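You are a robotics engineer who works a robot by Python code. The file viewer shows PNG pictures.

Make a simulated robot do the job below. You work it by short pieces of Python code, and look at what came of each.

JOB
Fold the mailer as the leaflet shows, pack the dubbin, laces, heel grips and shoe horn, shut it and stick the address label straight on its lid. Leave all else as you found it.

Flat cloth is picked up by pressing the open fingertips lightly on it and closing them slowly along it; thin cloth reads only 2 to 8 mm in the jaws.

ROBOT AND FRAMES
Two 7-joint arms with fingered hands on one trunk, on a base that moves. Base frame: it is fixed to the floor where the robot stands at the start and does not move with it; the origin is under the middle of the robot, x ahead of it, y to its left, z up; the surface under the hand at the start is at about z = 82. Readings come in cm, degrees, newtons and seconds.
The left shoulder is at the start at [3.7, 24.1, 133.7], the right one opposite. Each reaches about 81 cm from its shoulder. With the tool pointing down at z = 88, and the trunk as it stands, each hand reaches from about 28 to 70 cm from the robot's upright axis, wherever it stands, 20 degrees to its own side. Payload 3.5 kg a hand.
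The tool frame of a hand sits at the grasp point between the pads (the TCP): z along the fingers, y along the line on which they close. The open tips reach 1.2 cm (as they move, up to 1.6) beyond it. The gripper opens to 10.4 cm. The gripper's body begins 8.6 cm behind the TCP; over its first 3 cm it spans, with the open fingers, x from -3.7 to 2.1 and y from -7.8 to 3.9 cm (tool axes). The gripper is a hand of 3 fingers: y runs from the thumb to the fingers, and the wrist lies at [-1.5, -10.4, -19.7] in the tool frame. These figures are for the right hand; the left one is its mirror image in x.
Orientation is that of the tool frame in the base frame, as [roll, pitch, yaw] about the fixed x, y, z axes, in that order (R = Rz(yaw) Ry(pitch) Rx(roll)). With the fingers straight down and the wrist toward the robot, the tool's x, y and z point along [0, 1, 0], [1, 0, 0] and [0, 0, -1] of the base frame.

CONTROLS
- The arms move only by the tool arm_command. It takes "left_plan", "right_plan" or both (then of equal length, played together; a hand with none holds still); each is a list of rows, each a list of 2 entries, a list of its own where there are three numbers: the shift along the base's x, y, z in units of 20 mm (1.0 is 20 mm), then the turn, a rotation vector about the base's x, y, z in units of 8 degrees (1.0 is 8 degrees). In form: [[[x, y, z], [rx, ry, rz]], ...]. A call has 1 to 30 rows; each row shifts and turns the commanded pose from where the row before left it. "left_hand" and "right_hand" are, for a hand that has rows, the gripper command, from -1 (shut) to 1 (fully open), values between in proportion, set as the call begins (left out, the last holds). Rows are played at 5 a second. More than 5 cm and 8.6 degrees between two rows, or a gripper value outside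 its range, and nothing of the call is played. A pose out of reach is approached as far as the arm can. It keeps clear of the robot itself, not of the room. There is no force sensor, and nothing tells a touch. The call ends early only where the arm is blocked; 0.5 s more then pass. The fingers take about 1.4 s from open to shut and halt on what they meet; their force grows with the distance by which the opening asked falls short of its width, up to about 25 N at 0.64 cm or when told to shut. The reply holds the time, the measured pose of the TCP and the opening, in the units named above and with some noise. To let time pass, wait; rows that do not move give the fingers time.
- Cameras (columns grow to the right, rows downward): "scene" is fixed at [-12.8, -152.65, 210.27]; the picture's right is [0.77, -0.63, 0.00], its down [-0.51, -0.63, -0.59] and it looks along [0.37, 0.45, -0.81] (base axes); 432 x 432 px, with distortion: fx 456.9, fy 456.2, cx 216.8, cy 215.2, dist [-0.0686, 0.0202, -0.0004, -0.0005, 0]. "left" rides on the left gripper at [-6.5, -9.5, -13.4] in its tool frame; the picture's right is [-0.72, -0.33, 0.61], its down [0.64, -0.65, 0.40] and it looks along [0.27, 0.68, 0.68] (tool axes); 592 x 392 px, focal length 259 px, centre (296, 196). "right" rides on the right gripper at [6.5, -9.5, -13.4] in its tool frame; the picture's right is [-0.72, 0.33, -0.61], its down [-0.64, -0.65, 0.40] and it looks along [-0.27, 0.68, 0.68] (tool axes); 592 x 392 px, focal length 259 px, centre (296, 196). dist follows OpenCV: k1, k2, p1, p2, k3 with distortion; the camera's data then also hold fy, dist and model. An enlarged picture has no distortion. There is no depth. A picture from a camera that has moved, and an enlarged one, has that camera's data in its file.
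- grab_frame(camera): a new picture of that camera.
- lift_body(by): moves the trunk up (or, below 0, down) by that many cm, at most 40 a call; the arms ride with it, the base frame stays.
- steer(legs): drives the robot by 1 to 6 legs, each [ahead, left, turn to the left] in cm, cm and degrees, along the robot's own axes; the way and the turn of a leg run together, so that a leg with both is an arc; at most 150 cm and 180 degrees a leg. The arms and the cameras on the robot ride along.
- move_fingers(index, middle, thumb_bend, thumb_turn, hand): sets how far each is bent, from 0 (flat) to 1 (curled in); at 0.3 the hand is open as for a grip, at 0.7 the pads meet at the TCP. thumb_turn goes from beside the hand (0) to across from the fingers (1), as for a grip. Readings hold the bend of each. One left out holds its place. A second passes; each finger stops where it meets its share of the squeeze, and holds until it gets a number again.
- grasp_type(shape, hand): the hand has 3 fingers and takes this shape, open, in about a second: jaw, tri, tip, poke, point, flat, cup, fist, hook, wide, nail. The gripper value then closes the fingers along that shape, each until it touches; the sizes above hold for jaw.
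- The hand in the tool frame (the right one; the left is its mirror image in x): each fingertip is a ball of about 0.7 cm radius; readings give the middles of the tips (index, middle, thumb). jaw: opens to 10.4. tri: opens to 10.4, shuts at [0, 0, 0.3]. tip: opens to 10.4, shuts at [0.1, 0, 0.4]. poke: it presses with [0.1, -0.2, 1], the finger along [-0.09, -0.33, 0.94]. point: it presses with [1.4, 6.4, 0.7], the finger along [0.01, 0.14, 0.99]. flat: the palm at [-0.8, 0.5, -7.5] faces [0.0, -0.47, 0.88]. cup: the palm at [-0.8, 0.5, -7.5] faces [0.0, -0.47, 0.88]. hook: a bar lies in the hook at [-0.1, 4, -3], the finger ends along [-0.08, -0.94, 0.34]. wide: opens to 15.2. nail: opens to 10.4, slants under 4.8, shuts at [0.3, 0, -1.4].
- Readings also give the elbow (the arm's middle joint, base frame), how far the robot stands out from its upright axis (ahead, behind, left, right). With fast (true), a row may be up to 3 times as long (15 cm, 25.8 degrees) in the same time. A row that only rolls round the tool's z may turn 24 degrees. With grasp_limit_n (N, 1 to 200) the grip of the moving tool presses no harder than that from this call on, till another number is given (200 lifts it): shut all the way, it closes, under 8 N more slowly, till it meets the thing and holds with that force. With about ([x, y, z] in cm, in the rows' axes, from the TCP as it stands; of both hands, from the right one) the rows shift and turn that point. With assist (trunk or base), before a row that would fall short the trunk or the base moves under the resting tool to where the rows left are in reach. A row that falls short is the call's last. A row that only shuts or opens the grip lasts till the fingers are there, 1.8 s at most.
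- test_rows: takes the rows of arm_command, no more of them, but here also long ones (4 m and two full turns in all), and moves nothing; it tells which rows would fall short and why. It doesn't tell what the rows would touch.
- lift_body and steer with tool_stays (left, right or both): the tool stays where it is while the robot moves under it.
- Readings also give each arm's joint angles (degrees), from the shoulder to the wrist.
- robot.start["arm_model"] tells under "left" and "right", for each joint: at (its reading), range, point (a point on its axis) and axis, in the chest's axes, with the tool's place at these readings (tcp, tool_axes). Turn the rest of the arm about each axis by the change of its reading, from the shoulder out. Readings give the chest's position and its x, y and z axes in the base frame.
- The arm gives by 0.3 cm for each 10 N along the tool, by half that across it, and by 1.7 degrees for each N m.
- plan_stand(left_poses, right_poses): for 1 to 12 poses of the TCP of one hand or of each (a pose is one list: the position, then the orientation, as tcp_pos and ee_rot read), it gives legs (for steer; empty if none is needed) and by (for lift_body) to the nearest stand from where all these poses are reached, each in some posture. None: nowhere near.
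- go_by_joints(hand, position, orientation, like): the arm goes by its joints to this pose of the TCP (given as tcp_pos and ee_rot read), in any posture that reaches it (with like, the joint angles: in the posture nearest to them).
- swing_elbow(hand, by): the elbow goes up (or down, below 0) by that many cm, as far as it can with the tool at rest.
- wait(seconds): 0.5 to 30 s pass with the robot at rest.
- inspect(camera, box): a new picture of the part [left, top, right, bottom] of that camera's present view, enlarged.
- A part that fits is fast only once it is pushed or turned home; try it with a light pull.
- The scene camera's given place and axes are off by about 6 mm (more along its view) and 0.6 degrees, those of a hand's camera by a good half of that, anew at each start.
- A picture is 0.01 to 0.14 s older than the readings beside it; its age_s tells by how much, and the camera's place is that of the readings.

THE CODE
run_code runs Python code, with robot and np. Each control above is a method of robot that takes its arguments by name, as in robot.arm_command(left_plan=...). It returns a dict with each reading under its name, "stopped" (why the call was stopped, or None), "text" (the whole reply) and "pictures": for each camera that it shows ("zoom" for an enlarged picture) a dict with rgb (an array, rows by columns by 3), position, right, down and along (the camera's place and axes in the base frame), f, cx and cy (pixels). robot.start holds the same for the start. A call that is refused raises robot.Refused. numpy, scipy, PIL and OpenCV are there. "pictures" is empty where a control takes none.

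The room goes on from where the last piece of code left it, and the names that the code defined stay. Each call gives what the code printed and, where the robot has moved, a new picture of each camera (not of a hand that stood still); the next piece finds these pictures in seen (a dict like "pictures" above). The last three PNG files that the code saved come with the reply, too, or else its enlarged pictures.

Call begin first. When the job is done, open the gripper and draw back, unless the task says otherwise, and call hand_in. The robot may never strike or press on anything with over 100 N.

Request:
begin()

```text
The code runs in /workdir/runs/start0.
t: 0.0
left_tcp_pos: [34.59, -2.99, 104.46]
left_ee_rot: [-180.0, 0.0, 90.0]
left_width: 10.36
left_shape: jaw
left_bend: [0.3, 0.3, 0.3, 0.97]
left_fingertips: [[-0.57, 5.83, 0.35], [1.11, 5.9, 0.39], [0.04, -5.96, 0.18]]
left_joint angles: [23.6, -6.0, -56.5, 119.9, -18.3, -114.7, 47.2]
left_elbow: [15.6, 18.78, 106.74]
right_tcp_pos: [36.85, -39.1, 96.91]
right_ee_rot: [-179.9, 0.1, 90.2]
right_width: 10.35
right_shape: jaw
right_bend: [0.3, 0.3, 0.3, 0.97]
right_fingertips: [[0.62, 5.82, 0.36], [-1.12, 5.91, 0.4], [0.03, -5.78, 0.16]]
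right_joint angles: [-19.1, 52.6, 8.6, 122.8, 37.8, -60.7, 23.9]
right_elbow: [-0.42, -48.39, 115.94]
trunk travel left (down, up): [-43.3, 32.2]
robot x, y, heading: [0.03, 0.0, 0.1]
stands out: [44.5, 24.0, 29.9, 55.8]
chest position: [1.76, 0.04, 133.86]
chest axes: [[0.9989, 0.0, -0.0461], [0.0, 1.0, 0.0], [0.0461, 0.0, 0.9989]]
at 0 s; pictures: scene, right, left
```

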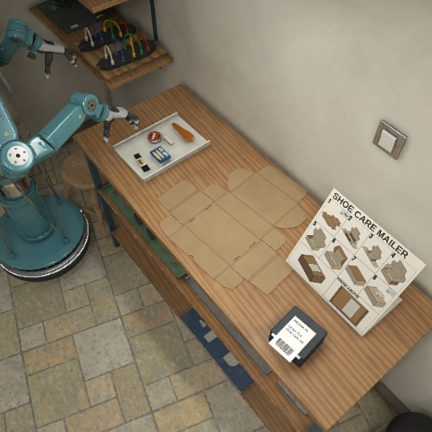

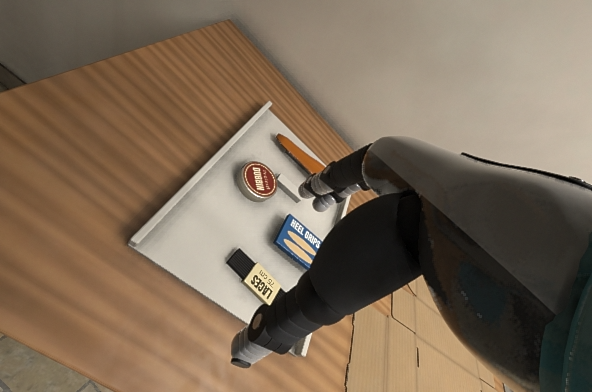

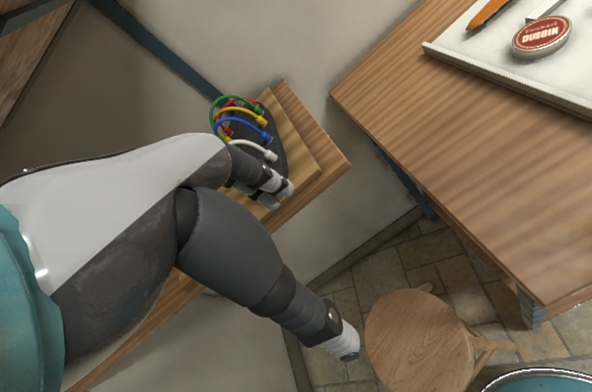

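```python
from PIL import Image
import json
print(robot.start.keys())
for k,v in robot.start['pictures'].items():
    print(k,{a:(b if a!='rgb' else b.shape) for a,b in v.items()})
print(robot.start['arm_model'])
r1=robot.inspect(camera='scene',box=[280,185,430,335])
r2=robot.inspect(camera='scene',box=[150,150,320,320])
r3=robot.inspect(camera='scene',box=[105,100,215,190])
print(r1['text'])
```

```text
dict_keys(['stopped', 'text', 't', 'left_tcp_pos', 'left_ee_rot', 'left_width', 'left_shape', 'left_bend', 'left_fingertips', 'left_joint angles', 'left_elbow', 'right_tcp_pos', 'right_ee_rot', 'right_width', 'right_shape', 'right_bend', 'right_fingertips', 'right_joint angles', 'right_elbow', 'trunk travel left (down, up)', 'robot x, y, heading', 'stands out', 'chest position', 'chest axes', 'pictures', 'arm_model'])
scene {'position': array([ -12.8 , -152.65,  210.27]), 'right': array([ 0.7732, -0.6342,  0.    ]), 'down': array([-0.514 , -0.6267, -0.5857]), 'along': array([ 0.3715,  0.4529, -0.8105]), 'f': 456.9, 'cx': 216.8, 'cy': 215.2, 'fy': 456.2, 'dist': array([-0.0686,  0.0202, -0.0004, -0.0005,  0.    ]), 'model': 'radial', 'age_s': 0.051, 'rgb': (432, 432, 3)}
right {'position': array([ 27.59, -32.37, 110.38]), 'right': array([ 0.3276, -0.7185,  0.6136]), 'down': array([-0.6514, -0.6421, -0.4041]), 'along': array([ 0.6843, -0.2674, -0.6785]), 'f': 258.8, 'cx': 296.0, 'cy': 196.0, 'age_s': 0.039, 'rgb': (392, 592, 3)}
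left {'position': array([ 24.98,  -9.39, 117.97]), 'right': array([-0.3252, -0.7192, -0.6141]), 'down': array([-0.6523,  0.6407, -0.405 ]), 'along': array([ 0.6846,  0.2689, -0.6774]), 'f': 258.8, 'cx': 296.0, 'cy': 196.0, 'age_s': 0.046, 'rgb': (392, 592, 3)}
{'left': {'at': [23.59, -6.0, -56.5, 119.93, -18.34, -114.65, 47.18], 'range': [[-66.0, 170.0], [-23.0, 147.0], [-147.0, 147.0], [2.0, 144.0], [-164.0, 164.0], [-115.0, 115.0], [-172.0, 172.0]], 'point': [[2.0, 17.35, 0.0], [2.0, 24.05, 0.0], [5.6, 23.11, -8.25], [15.36, 18.52, -26.62], [18.89, 11.13, -22.09], [22.86, -1.49, -8.55], [26.37, -1.49, -12.78]], 'axis': [[0.0, -1.0, 0.0], [0.9164, 0.0, 0.4002], [-0.398, 0.1045, 0.9114], [-0.7873, -0.5489, -0.2809], [-0.2095, 0.6666, -0.7154], [-0.5648, -0.6797, -0.4679], [-0.6381, 0.0001, 0.77]], 'slides': [False, False, False, False, False, False, False], 'tcp': [34.2, -3.0, -27.77], 'tool_axes': [[0.0001, 1.0, -0.0001], [0.9989, 0.0, 0.0462], [0.0462, -0.0001, -0.9989]]}, 'right': {'at': [-19.13, 52.65, 8.58, 122.78, 37.83, -60.75, 23.89], 'range': [[-66.0, 170.0], [-23.0, 147.0], [-147.0, 147.0], [2.0, 144.0], [-164.0, 164.0], [-115.0, 115.0], [-172.0, 172.0]], 'point': [[2.0, -17.35, 0.0], [2.0, -24.05, 0.0], [0.2, -31.24, -5.19], [-1.2, -48.29, -17.9], [8.08, -47.19, -18.43], [25.61, -40.49, -15.93], [29.12, -40.49, -20.17]], 'axis': [[0.0, -1.0, 0.0], [-0.9448, 0.0, 0.3277], [-0.1988, -0.7949, -0.5732], [0.1165, -0.5999, 0.7915], [0.9258, 0.3542, 0.1322], [0.3126, -0.9138, 0.2591], [0.6379, -0.0002, -0.7701]], 'slides': [False, False, False, False, False, False, False], 'tcp': [36.95, -38.98, -35.16], 'tool_axes': [[-0.0008, 1.0, -0.0009], [0.9989, 0.0009, 0.0459], [0.0459, -0.0008, -0.9989]]}}
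2.80 times; it has an f, cx and cy of its own
at 0 s; pictures: 002_zoom.png, 003_zoom.png, 004_zoom.png
```

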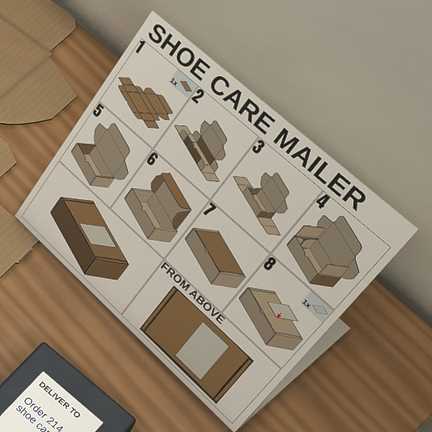

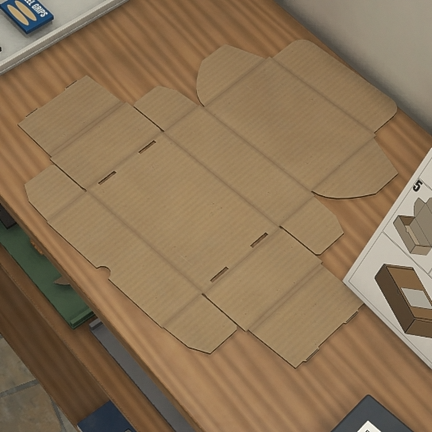

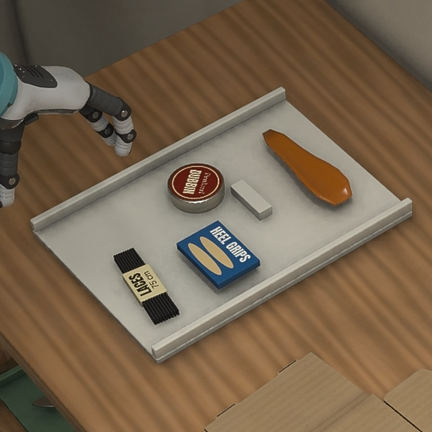

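```python
import cv2
def save(rgb,name,scale=1):
    im=Image.fromarray(np.asarray(rgb).astype(np.uint8))
    if scale!=1: im=im.resize((int(im.width*scale),int(im.height*scale)),Image.LANCZOS)
    im.save(name)
a=robot.inspect(camera='scene',box=[305,195,377,267])
b=robot.inspect(camera='scene',box=[352,228,424,300])
c=robot.inspect(camera='scene',box=[288,225,378,315])
for n,r in zip('abc',(a,b,c)):
    save(r['pictures']['zoom']['rgb'],f'leaf_{n}.png',2.2)
print({k:v for k,v in a['pictures']['zoom'].items() if k!='rgb'})
```

```text
{'position': array([ -12.8 , -152.65,  210.27]), 'right': array([ 0.7732, -0.6342,  0.    ]), 'down': array([-0.514 , -0.6267, -0.5857]), 'along': array([ 0.3715,  0.4529, -0.8105]), 'f': 2691.8, 'cx': -521.4, 'cy': 121.6, 'age_s': 0.051}
at 0 s; pictures: leaf_a.png, leaf_b.png, leaf_c.png
```

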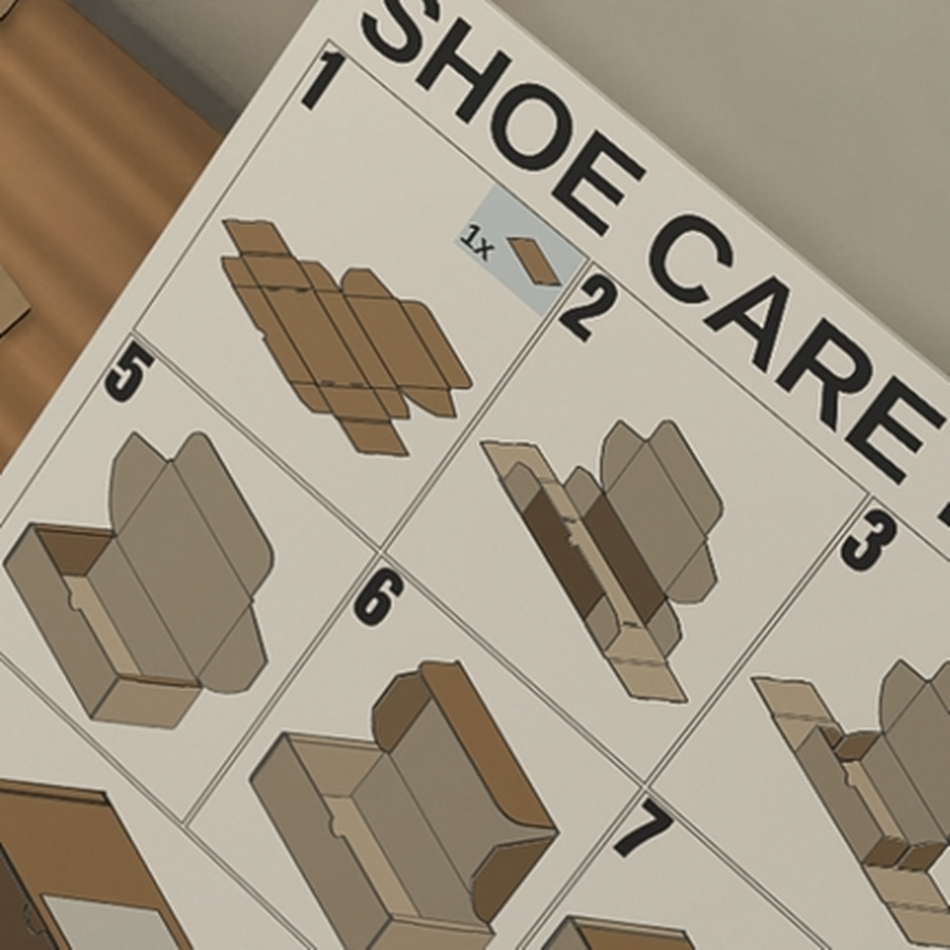

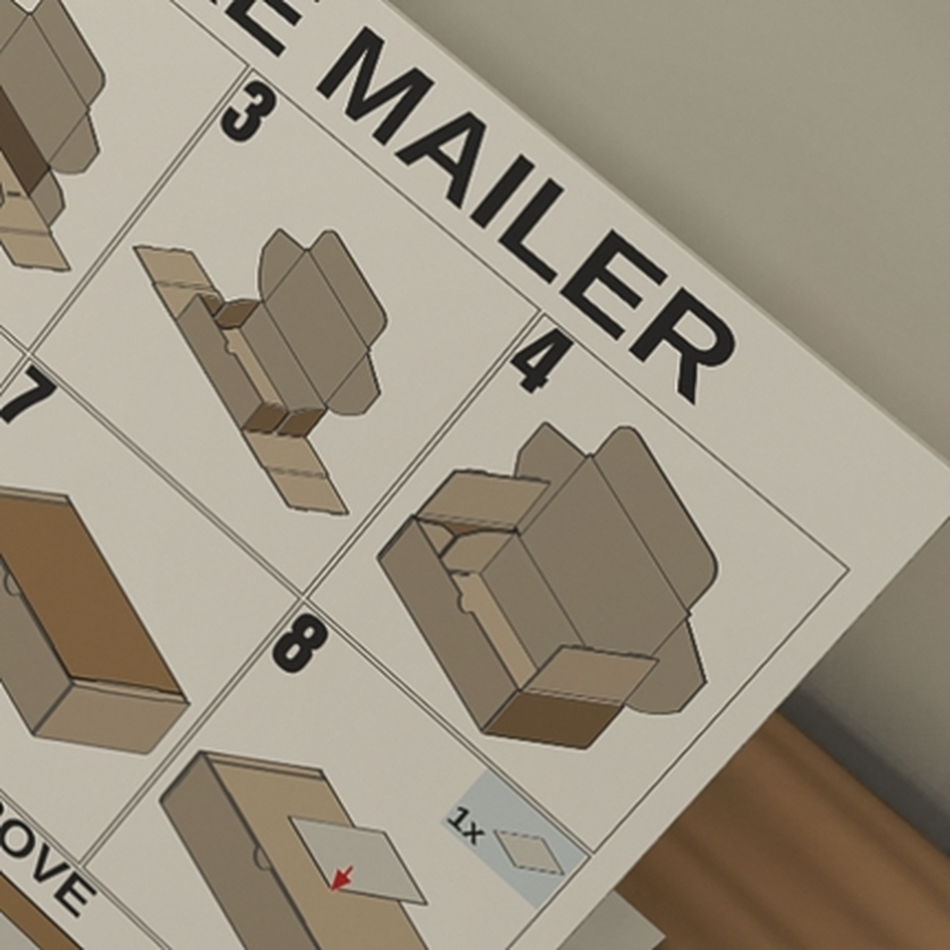

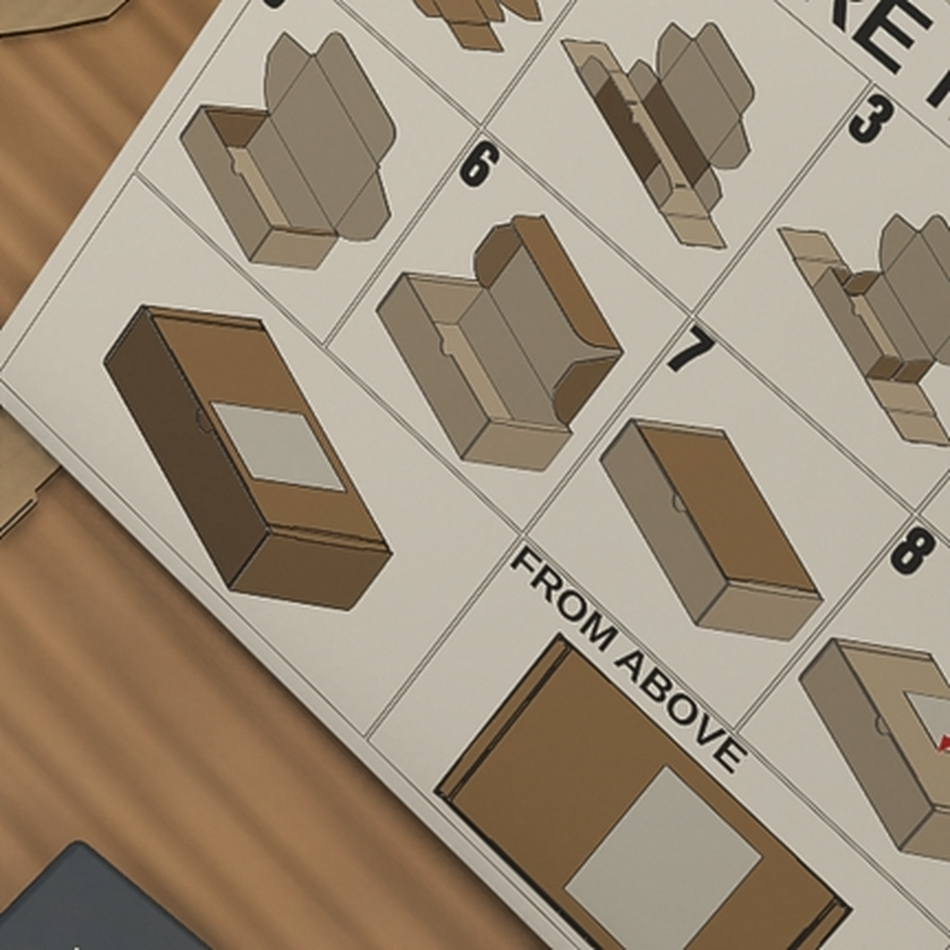

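```python
from scipy.spatial.transform import Rotation as Rot
def proj(pic,P):
    P=np.asarray(P,float); d=P-pic['position']
    x=d@pic['right']; y=d@pic['down']; z=d@pic['along']
    x=x/z;y=y/z
    if 'dist' in pic and pic['dist'] is not None:
        k1,k2,p1,p2,k3=pic['dist']; r2=x*x+y*y
        s=1+k1*r2+k2*r2**2+k3*r2**3
        x,y=x*s+2*p1*x*y+p2*(r2+2*x*x), y*s+p1*(r2+2*y*y)+2*p2*x*y
    u=pic['f']*x+pic['cx']; v=pic.get('fy',pic['f'])*y+pic['cy']
    u=np.where(z>0,u,-1e4)
    return np.stack([u,v],-1)
def ray(pic,u,v):
    x=(u-pic['cx'])/pic['f']; y=(v-pic['cy'])/pic.get('fy',pic['f'])
    if 'dist' in pic and pic['dist'] is not None:
        p=cv2.undistortPoints(np.array([[[x,y]]],float),np.eye(3),np.array(pic['dist']))[0,0]; x,y=p
    d=pic['right']*x+pic['down']*y+pic['along']
    return d/np.linalg.norm(d)
def onz(pic,u,v,z=82.):
    d=ray(pic,u,v); return pic['position']+d*(z-pic['position'][2])/d[2]
def tri(obs):
    A=np.zeros((3,3));b=np.zeros(3)
    for pic,u,v in obs:
        d=ray(pic,u,v);M=np.eye(3)-np.outer(d,d);A+=M;b+=M@pic['position']
    P=np.linalg.solve(A,b)
    return P,[float(np.linalg.norm(np.cross(P-p['position'],ray(p,u,v)))) for p,u,v in obs]
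def topview(pic,x0,x1,y0,y1,z=82.,s=10,grid=5,name=None):
    # picture: up=+x, right=-y
    W=int((y1-y0)*s);H=int((x1-x0)*s)
    uu,vv=np.meshgrid(np.arange(W),np.arange(H))
    P=np.stack([x1-(vv+.5)/s,y1-(uu+.5)/s,np.full(uu.shape,z)],-1)
    m=(proj(pic,P)-0.5).astype(np.float32)
    im=cv2.remap(np.ascontiguousarray(pic['rgb']),m[...,0],m[...,1],cv2.INTER_CUBIC)
    if grid:
        ov=im.copy()
        for x in np.arange(np.ceil(x0/grid)*grid,x1,grid):
            v=int((x1-x)*s);cv2.line(ov,(0,v),(W,v),(0,255,255),1)
        for y in np.arange(np.ceil(y0/grid)*grid,y1,grid):
            u=int((y1-y)*s);cv2.line(ov,(u,0),(u,H),(0,255,255),1)
        im=cv2.addWeighted(ov,.25,im,.75,0)
        for x in np.arange(np.ceil(x0/grid)*grid,x1,grid):
            cv2.putText(im,f'{x:g}',(2,int((x1-x)*s)-2),0,.4,(255,255,0),1)
        for y in np.arange(np.ceil(y0/grid)*grid,y1,grid):
            cv2.putText(im,f'{y:g}',(int((y1-y)*s)+2,12),0,.4,(255,255,0),1)
    if name: save(im,name)
    return im
sc=robot.grab_frame(camera='scene')['pictures']['scene']
topview(sc,-30,110,-190,40,s=5,grid=10,name='top.png')
topview(r2['pictures']['zoom'],20,85,-125,-50,s=14,grid=5,name='top2.png')
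z4=robot.inspect(camera='scene',box=[260,295,335,370])
save(z4['pictures']['zoom']['rgb'],'lab.png',2)
```

```text
at 0 s; pictures: top.png, top2.png, lab.png
```

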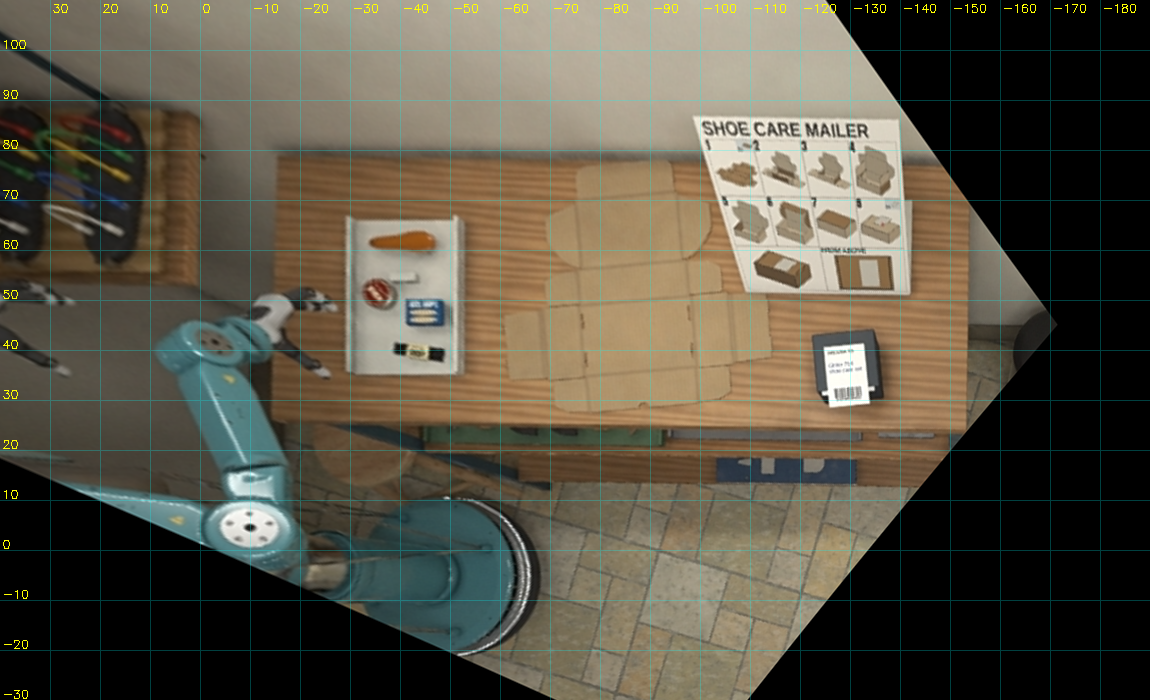

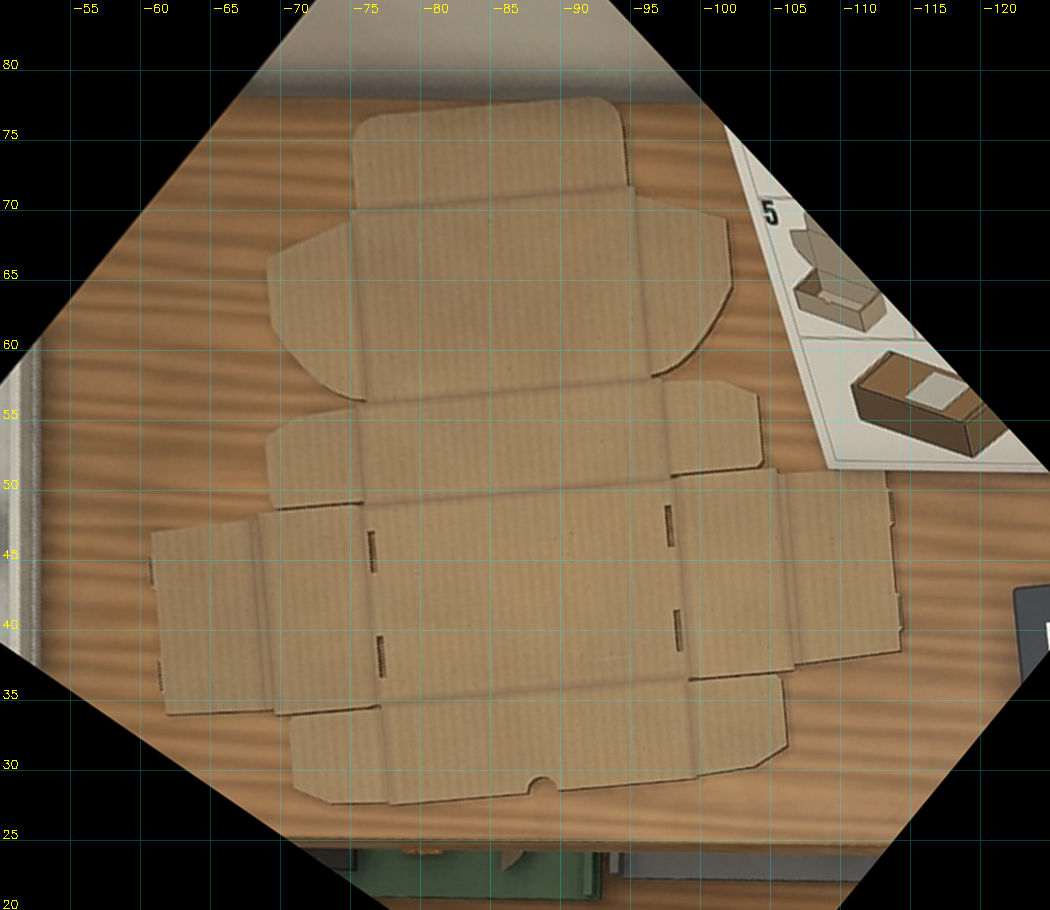

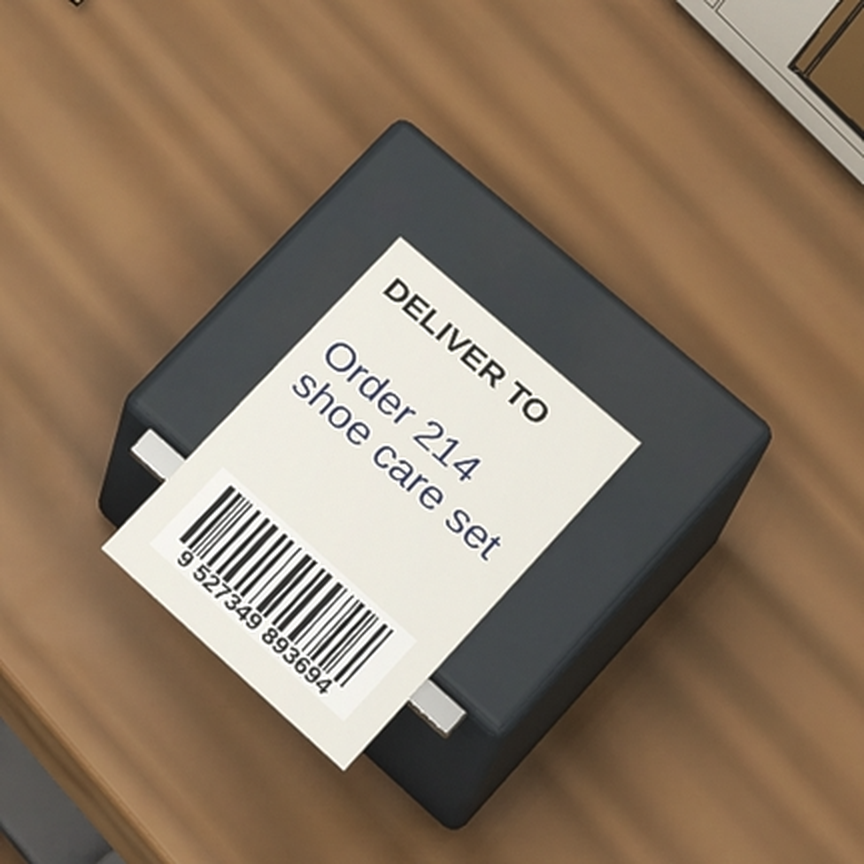

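```python
z=robot.inspect(camera='scene',box=[0,120,200,320])
save(z['pictures']['zoom']['rgb'],'a.png',2)
z=robot.inspect(camera='scene',box=[130,240,330,432])
save(z['pictures']['zoom']['rgb'],'b.png',2)
z=robot.inspect(camera='scene',box=[322,270,394,342])
save(z['pictures']['zoom']['rgb'],'c.png',2)
print([m for m in dir(robot) if not m.startswith('_')])
```

```text
['Refused', 'start']
at 0 s; pictures: a.png, b.png, c.png
```

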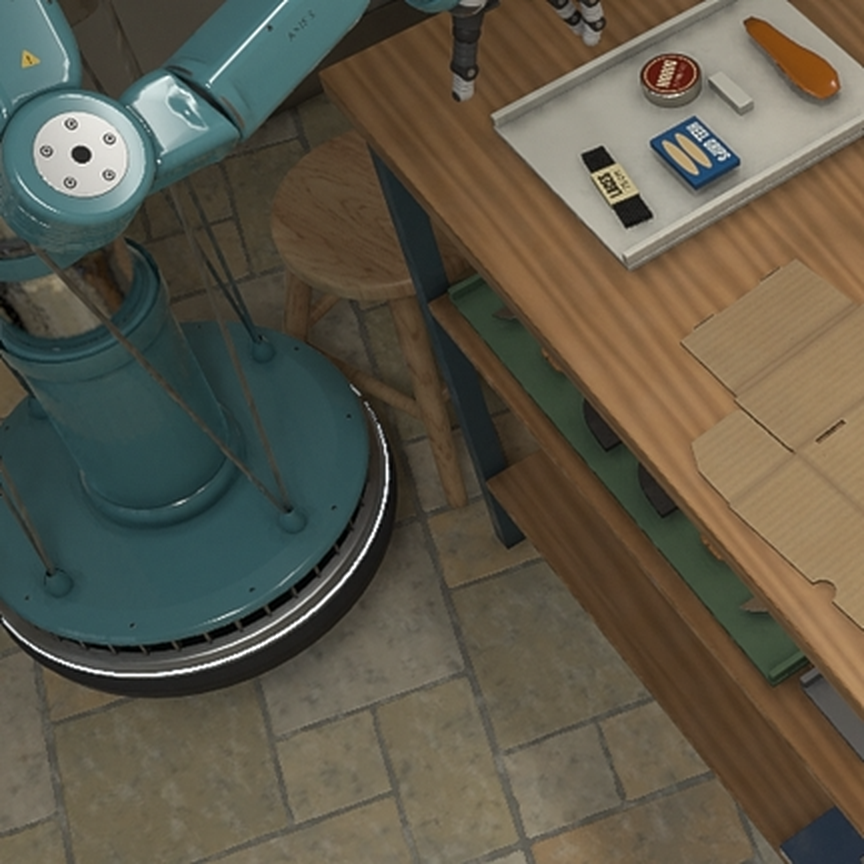

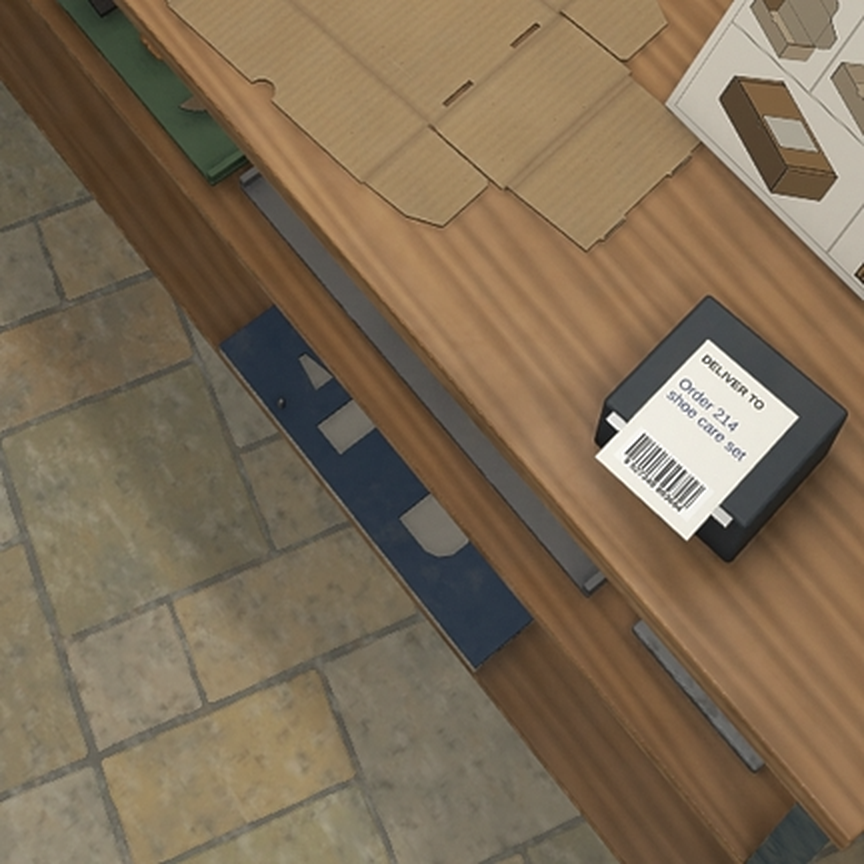

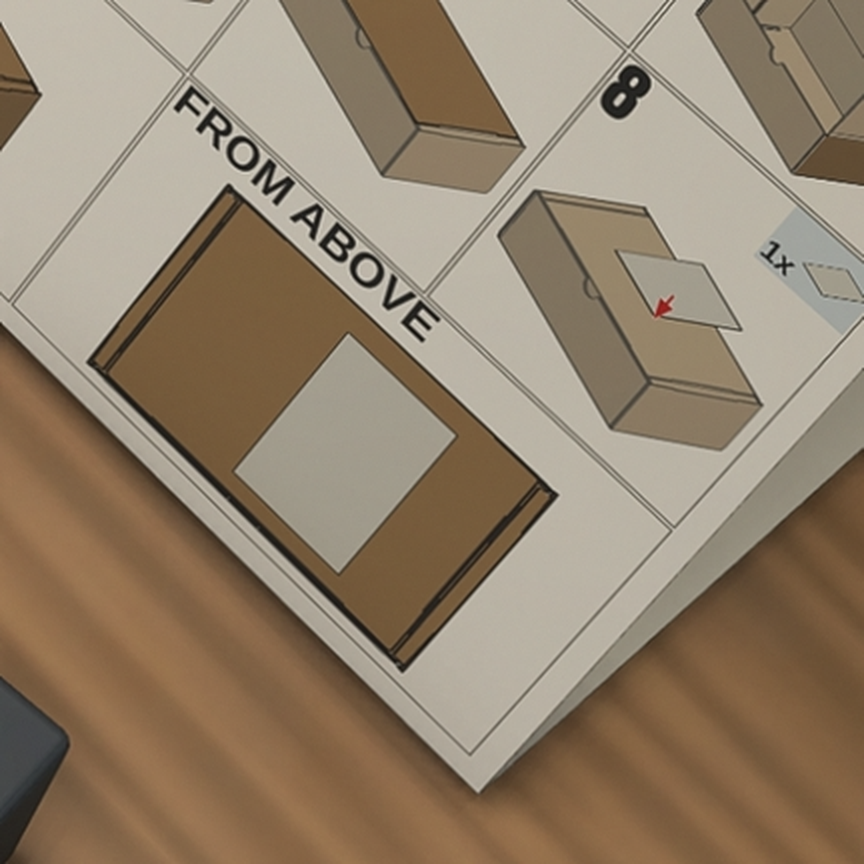

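```python
np.set_printoptions(precision=2,suppress=True,linewidth=160)
S={}   # last readings
def upd(r):
    for k,v in r.items():
        if k not in('pictures','text'): S[k]=v
    if r.get('stopped'): print('STOPPED:',r['stopped'])
    return r
upd(robot.start)
def Rm(e): return Rot.from_euler('xyz',e,degrees=True).as_matrix()
def eul(R): return Rot.from_matrix(R).as_euler('xyz',degrees=True)
def pose(h): return np.array(S[h+'_tcp_pos'],float),Rm(S[h+'_ee_rot'])
def rx(a): return Rot.from_euler('x',a,degrees=True).as_matrix()
def ry(a): return Rot.from_euler('y',a,degrees=True).as_matrix()
def rz(a): return Rot.from_euler('z',a,degrees=True).as_matrix()
RD=np.array([[0,1,0],[1,0,0],[0,0,-1.]])
CMD={}
def sync(*hs):
    for h in hs or('left','right'): CMD[h]=pose(h)
sync()
def tips(h):
    p,R=pose(h); return p+np.array(S[h+'_fingertips'])@R.T
def status(*hs):
    for h in hs or('left','right'):
        p,R=pose(h); c=CMD[h]
        print(h,'p',p,'err',p-c[0],'roterr',np.degrees(Rot.from_matrix(R@c[1].T).as_rotvec()),'w',S[h+'_width'],'bend',S[h+'_bend'],'\n   tips',tips(h).round(2).tolist(),'\n   q',S[h+'_joint angles'],'elbow',S[h+'_elbow'])
def mkrows(path,step=2.0,rstep=6.0):
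    # path: dict hand -> list of (p,R) (equal lengths)
    hs=list(path); cur={h:CMD[h] for h in hs}; rows={h:[] for h in hs}; poses={h:[] for h in hs}
    for i in range(len(path[hs[0]])):
        n=1;d={}
        for h in hs:
            p,R=path[h][i]; p=cur[h][0] if p is None else np.array(p,float); R=cur[h][1] if R is None else R
            dp=p-cur[h][0]; rv=np.degrees(Rot.from_matrix(R@cur[h][1].T).as_rotvec())
            d[h]=(dp,rv,p,R); n=max(n,int(np.ceil(np.linalg.norm(dp)/step-1e-6)),int(np.ceil(np.linalg.norm(rv)/rstep-1e-6)))
        for h in hs:
            dp,rv,p,R=d[h]
            for k in range(n):
                rows[h].append([(dp/n/2).tolist(),(rv/n/8).tolist()])
                poses[h].append((cur[h][0]+dp*(k+1)/n,Rot.from_rotvec(np.radians(rv)*(k+1)/n).as_matrix()@cur[h][1]))
            cur[h]=(p,R)
    return rows,poses
def go(left=None,right=None,step=2.0,rstep=6.0,**kw):
    path={}
    for h,v in(('left',left),('right',right)):
        if v is not None: path[h]=v if isinstance(v,list) else [v]
    rows,poses=mkrows(path,step,rstep); hs=list(path); N=len(rows[hs[0]])
    for i in range(0,N,30):
        r=upd(robot.arm_command(**{h+'_plan':rows[h][i:i+30] for h in hs},**kw))
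        if r.get('stopped'):
            print(r['text'][:400]); sync(*hs); return r
        for h in hs: CMD[h]=poses[h][min(i+29,N-1)]
    return r
def test(left=None,right=None,step=4.5,rstep=8.0):
    path={}
    for h,v in(('left',left),('right',right)):
        if v is not None: path[h]=v if isinstance(v,list) else [v]
    rows,poses=mkrows(path,step,rstep)
    if len(list(rows.values())[0])>30: rows,poses=mkrows(path,400,170)
    r=robot.test_rows(**{h+'_plan':rows[h] for h in rows}); return r['text']
r=go(right=([36,-30,108],RD),left=([34.6,8,112],RD))
print(r['text'])
r=upd(robot.steer(legs=[[-6,0,0],[0,-87,0]]))
print(r['text']); sync()
```

```text
t: 0.8
left_tcp_pos: [34.47, -1.9, 105.17]
left_ee_rot: [-180.0, 0.0, 90.0]
left_width: 10.36
left_shape: jaw
left_bend: [0.3, 0.3, 0.3, 0.97]
left_fingertips: [[-0.57, 5.83, 0.35], [1.11, 5.9, 0.39], [0.04, -5.96, 0.18]]
left_joint angles: [21.7, -6.4, -54.0, 122.6, -20.1, -115.3, 43.1]
left_elbow: [15.04, 18.29, 106.03]
left hand out of reach, approached as far as the arm can: row 2 (row 2: the arm would meet the robot's body; short by 1.6 cm and 0.0 degrees)
right_tcp_pos: [36.61, -36.6, 99.84]
right_ee_rot: [-179.9, 0.2, 90.2]
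right_width: 10.35
right_shape: jaw
right_bend: [0.3, 0.3, 0.3, 0.97]
right_fingertips: [[0.62, 5.82, 0.36], [-1.12, 5.91, 0.4], [0.03, -5.78, 0.16]]
right_joint angles: [-16.9, 53.2, 8.2, 129.3, 37.0, -67.6, 28.4]
right_elbow: [0.26, -48.69, 116.07]
left joints allow a turn about the tool's z of: [260.0, 0.0]
right joints allow a turn about the tool's z of: [60.0, -220.0]
trunk travel left (down, up): [-43.3, 32.2]
robot x, y, heading: [0.03, 0.0, 0.1]
stands out: [44.2, 24.0, 29.9, 56.1]
chest position: [1.77, 0.04, 133.88]
chest axes: [[0.9989, 0.0, -0.0461], [0.0, 1.0, 0.0], [0.0461, 0.0, 0.9989]]
t: 6.1
left_tcp_pos: [28.5, -88.91, 105.2]
left_ee_rot: [-180.0, 0.0, 90.0]
left_width: 10.36
left_shape: jaw
left_bend: [0.3, 0.3, 0.3, 0.97]
left_fingertips: [[-0.57, 5.83, 0.35], [1.11, 5.9, 0.39], [0.04, -5.96, 0.18]]
left_joint angles: [21.7, -6.4, -54.0, 122.5, -20.1, -115.4, 43.2]
left_elbow: [9.22, -68.7, 105.93]
right_tcp_pos: [30.64, -123.71, 99.88]
right_ee_rot: [-179.9, 0.2, 90.3]
right_width: 10.35
right_shape: jaw
right_bend: [0.3, 0.3, 0.3, 0.97]
right_fingertips: [[0.62, 5.82, 0.36], [-1.12, 5.91, 0.4], [0.03, -5.78, 0.16]]
right_joint angles: [-16.9, 53.3, 8.2, 129.2, 37.1, -67.5, 28.4]
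right_elbow: [-5.6, -135.43, 115.99]
trunk travel left (down, up): [-43.3, 32.1]
robot x, y, heading: [-6.04, -87.22, -0.1]
stands out: [44.3, 24.0, 29.9, 56.1]
chest position: [-4.35, -86.95, 134.0]
chest axes: [[0.9989, 0.0, -0.046], [0.0, 1.0, -0.0003], [0.046, 0.0003, 0.9989]]
at 6 s; pictures: scene, right, left
```

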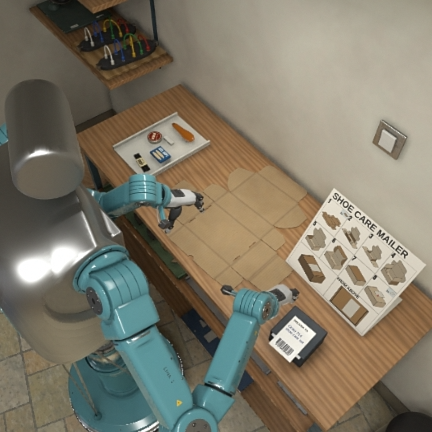

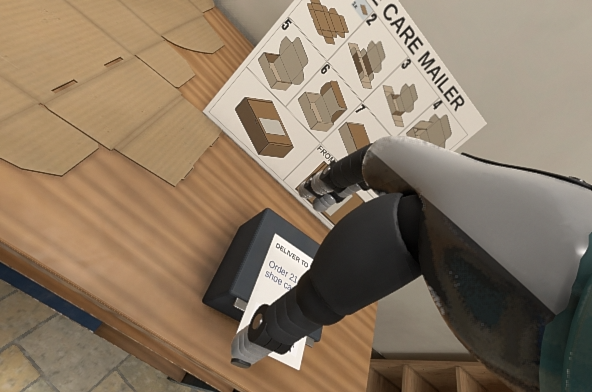

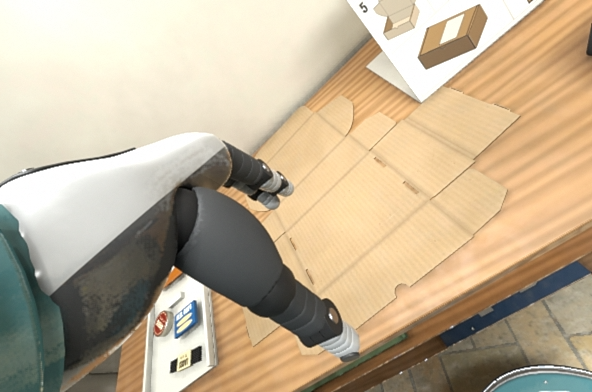

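```python
def go(left=None,right=None,step=2.0,rstep=6.0,**kw):
    path={}
    for h,v in(('left',left),('right',right)):
        if v is not None: path[h]=v if isinstance(v,list) else [v]
    rows,poses=mkrows(path,step,rstep); hs=list(path); N=len(rows[hs[0]])
    for i in range(0,N,30):
        r=upd(robot.arm_command(**{h+'_plan':rows[h][i:i+30] for h in hs},**kw))
        bad=[l for l in r['text'].split('\n') if 'out of reach' in l or 'short' in l or 'blocked' in l]
        if r.get('stopped') or bad:
            print('!!',bad); sync(*hs); r['ok']=False; return r
        for h in hs: CMD[h]=poses[h][min(i+29,N-1)]
    r['ok']=True
    return r
AM=robot.start['arm_model']
def chest():
    return np.array(S['chest position'],float),np.array(S['chest axes'],float).T
def fk_c(h,q,full=False):
    m=AM[h]; R=np.eye(3); t=np.zeros(3); pts=[];axs=[]
    for i in range(7):
        p=np.array(m['point'][i]);a=np.array(m['axis'][i]);a=a/np.linalg.norm(a)
        pts.append(R@p+t);axs.append(R@a)
        Ri=Rot.from_rotvec(a*np.radians(q[i]-m['at'][i])).as_matrix()
        t=t+R@(p-Ri@p);R=R@Ri
    P=R@np.array(m['tcp'])+t; T=R@np.array(m['tool_axes']).T
    return (P,T,np.array(pts),np.array(axs)) if full else (P,T)
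def fk(h,q,ch=None):
    c,C=ch or chest(); P,T,pts,axs=fk_c(h,q,True)
    return c+C@P,C@T,c+pts@C.T,axs@C.T
for h in('left','right'):
    P,T,pts,axs=fk(h,S[h+'_joint angles']); print(h,P,pose(h)[0],eul(T),pts)
r=go(left=([38,-72,106],RD),right=([38,-106,106],RD))
status()
print(r['text'][-600:])
```

```text
left [ 28.46 -88.8  105.34] [ 28.5  -88.91 105.2 ] [-179.91    0.02   90.03] [[ -2.35 -69.6  133.9 ]
 [ -2.35 -62.9  133.9 ]
 [  0.58 -63.91 125.4 ]
 [  8.95 -68.57 106.38]
 [ 12.95 -75.59 111.1 ]
 [ 18.05 -87.29 125.08]
 [ 21.35 -87.29 120.69]]
right [  30.63 -123.58  100.  ] [  30.64 -123.71   99.88] [-179.98    0.02   90.08] [[  -2.35 -104.3   133.91]
 [  -2.35 -111.    133.92]
 [  -4.16 -118.25  128.82]
 [  -5.59 -135.44  116.29]
 [   3.56 -133.45  116.27]
 [  20.2  -125.11  119.73]
 [  23.51 -125.1   115.33]]
left p [ 37.89 -72.04 105.99] err [-0.11 -0.04 -0.01] roterr [-0.1  0.  -0. ] w 10.36 bend [0.3, 0.3, 0.3, 0.97] 
   tips [[43.72, -72.61, 105.64], [43.79, -70.93, 105.6], [31.93, -72.0, 105.81]] 
   q [27.8, 19.3, -30.0, 125.3, 10.6, -104.9, 36.7] elbow [12.3, -53.9, 108.56]
right p [  38.04 -106.07  106.03] err [ 0.04 -0.07  0.03] roterr [-0.2  0.2  0.2] w 10.35 bend [0.3, 0.3, 0.3, 0.97] 
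   tips [[43.86, -105.43, 105.65], [43.95, -107.17, 105.61], [32.26, -106.06, 105.89]] 
   q [28.2, 29.3, -28.8, 126.8, 19.3, -101.0, 39.8] elbow [11.57, -124.78, 110.17]
ape: jaw
right_bend: [0.3, 0.3, 0.3, 0.97]
right_fingertips: [[0.62, 5.82, 0.36], [-1.12, 5.91, 0.4], [0.03, -5.78, 0.16]]
right_joint angles: [28.2, 29.3, -28.8, 126.8, 19.3, -101.0, 39.8]
right_elbow: [11.57, -124.78, 110.17]
left joints allow a turn about the tool's z of: [230.0, -20.0]
right joints allow a turn about the tool's z of: [20.0, -230.0]
trunk travel left (down, up): [-43.3, 32.1]
robot x, y, heading: [-6.04, -87.25, -0.1]
stands out: [51.6, 24.0, 39.5, 44.8]
chest position: [-4.31, -87.14, 133.78]
chest axes: [[0.9989, 0.0, -0.046], [0.0, 1.0, -0.0001], [0.046, 0.0001, 0.9989]]
at 9 s; pictures: scene, right, left
```

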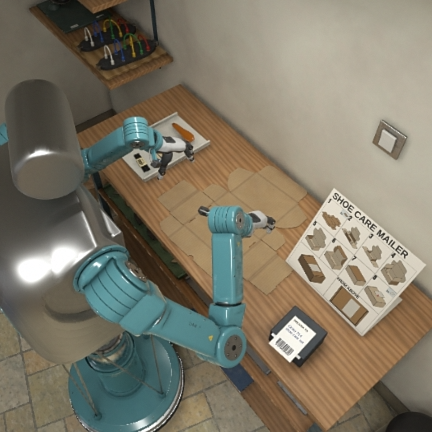

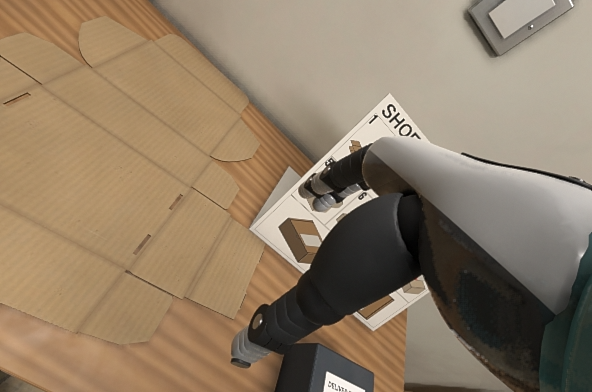

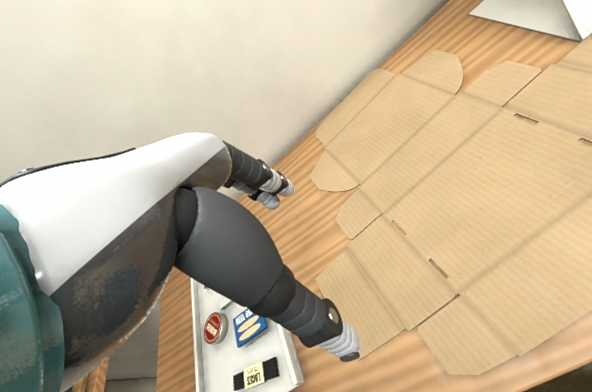

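```python
def zoom(cam,box,name=None,scale=1):
    p=robot.inspect(camera=cam,box=[int(b) for b in box])['pictures']['zoom']
    if name: save(p['rgb'],name,scale)
    return p
def grab(cam): return robot.grab_frame(camera=cam)['pictures'][cam]
pl=zoom('left',[296,30,592,392]); pr=zoom('right',[0,0,300,360])
print(pl['rgb'].shape,pr['rgb'].shape)
topview(pl,22,82,-118,-56,s=15,name='a.png');topview(pr,22,82,-118,-56,s=15,name='b.png')
```

```text
(392, 592, 3) (392, 592, 3)
at 9 s; pictures: a.png, b.png
```

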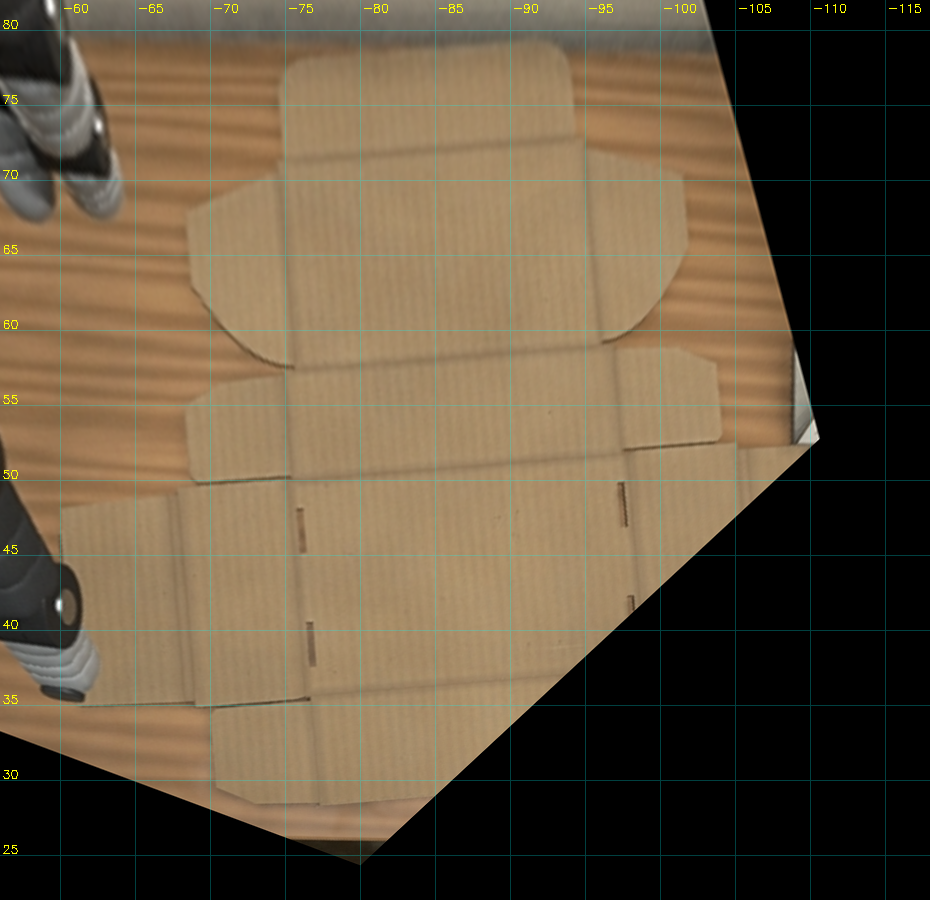

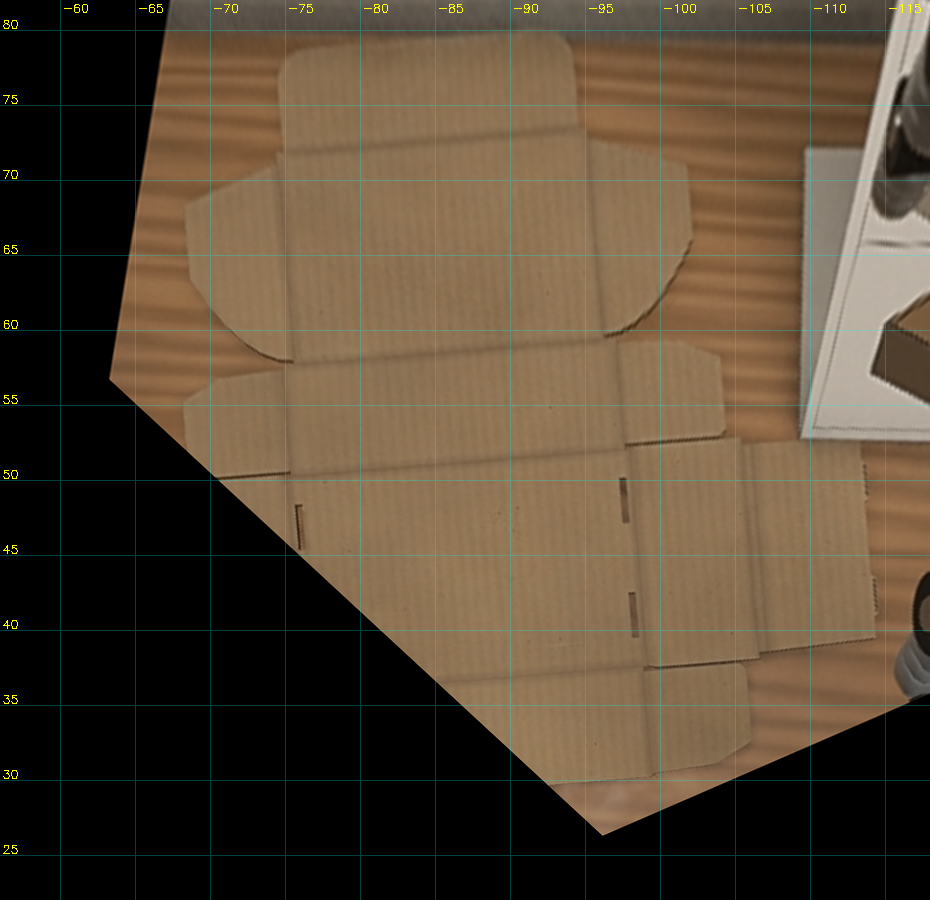

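```python
views=[]
def snap(h):
    r=upd(robot.wait(seconds=0.5))
    p=grab(h); return p
def addview(h):
    p=snap(h); views.append((h,p,pose(h)))
    return p
for h in('left','right'): addview(h)
go(left=([36,-55,108],RD))
Rs=[([42,-100,102],RD),([45,-92,104],rz(-20)@RD),([48,-98,104],ry(20)@RD),([44,-96,100],rz(25)@ry(15)@RD),([50,-100,108],rx(-20)@ry(15)@RD),([44,-92,102],rz(60)@ry(10)@RD)]
for p,R in Rs:
    r=go(right=(p,R)); print(r['ok']); addview('right')
go(right=([36,-118,108],RD))
M=np.diag([1,-1,1.]); Mt=np.diag([-1,1,1.])
def mir(p,R,y0=-87.): return np.array([p[0],2*y0-p[1],p[2]]),M@R@Mt
for p,R in Rs:
    r=go(left=mir(p,R)); print(r['ok']); addview('left')
go(left=([36,-56,108],RD))
ims=[v[1]['rgb'] for v in views]
im=np.vstack([np.hstack(ims[i:i+4] + [np.zeros_like(ims[0])]*(4-len(ims[i:i+4]))) for i in range(0,len(ims),4)])
save(im,'a.png',0.6)
```

```text
True
True
True
True
True
True
True
True
True
True
True
True
at 46 s; pictures: scene, right, left, a.png
```

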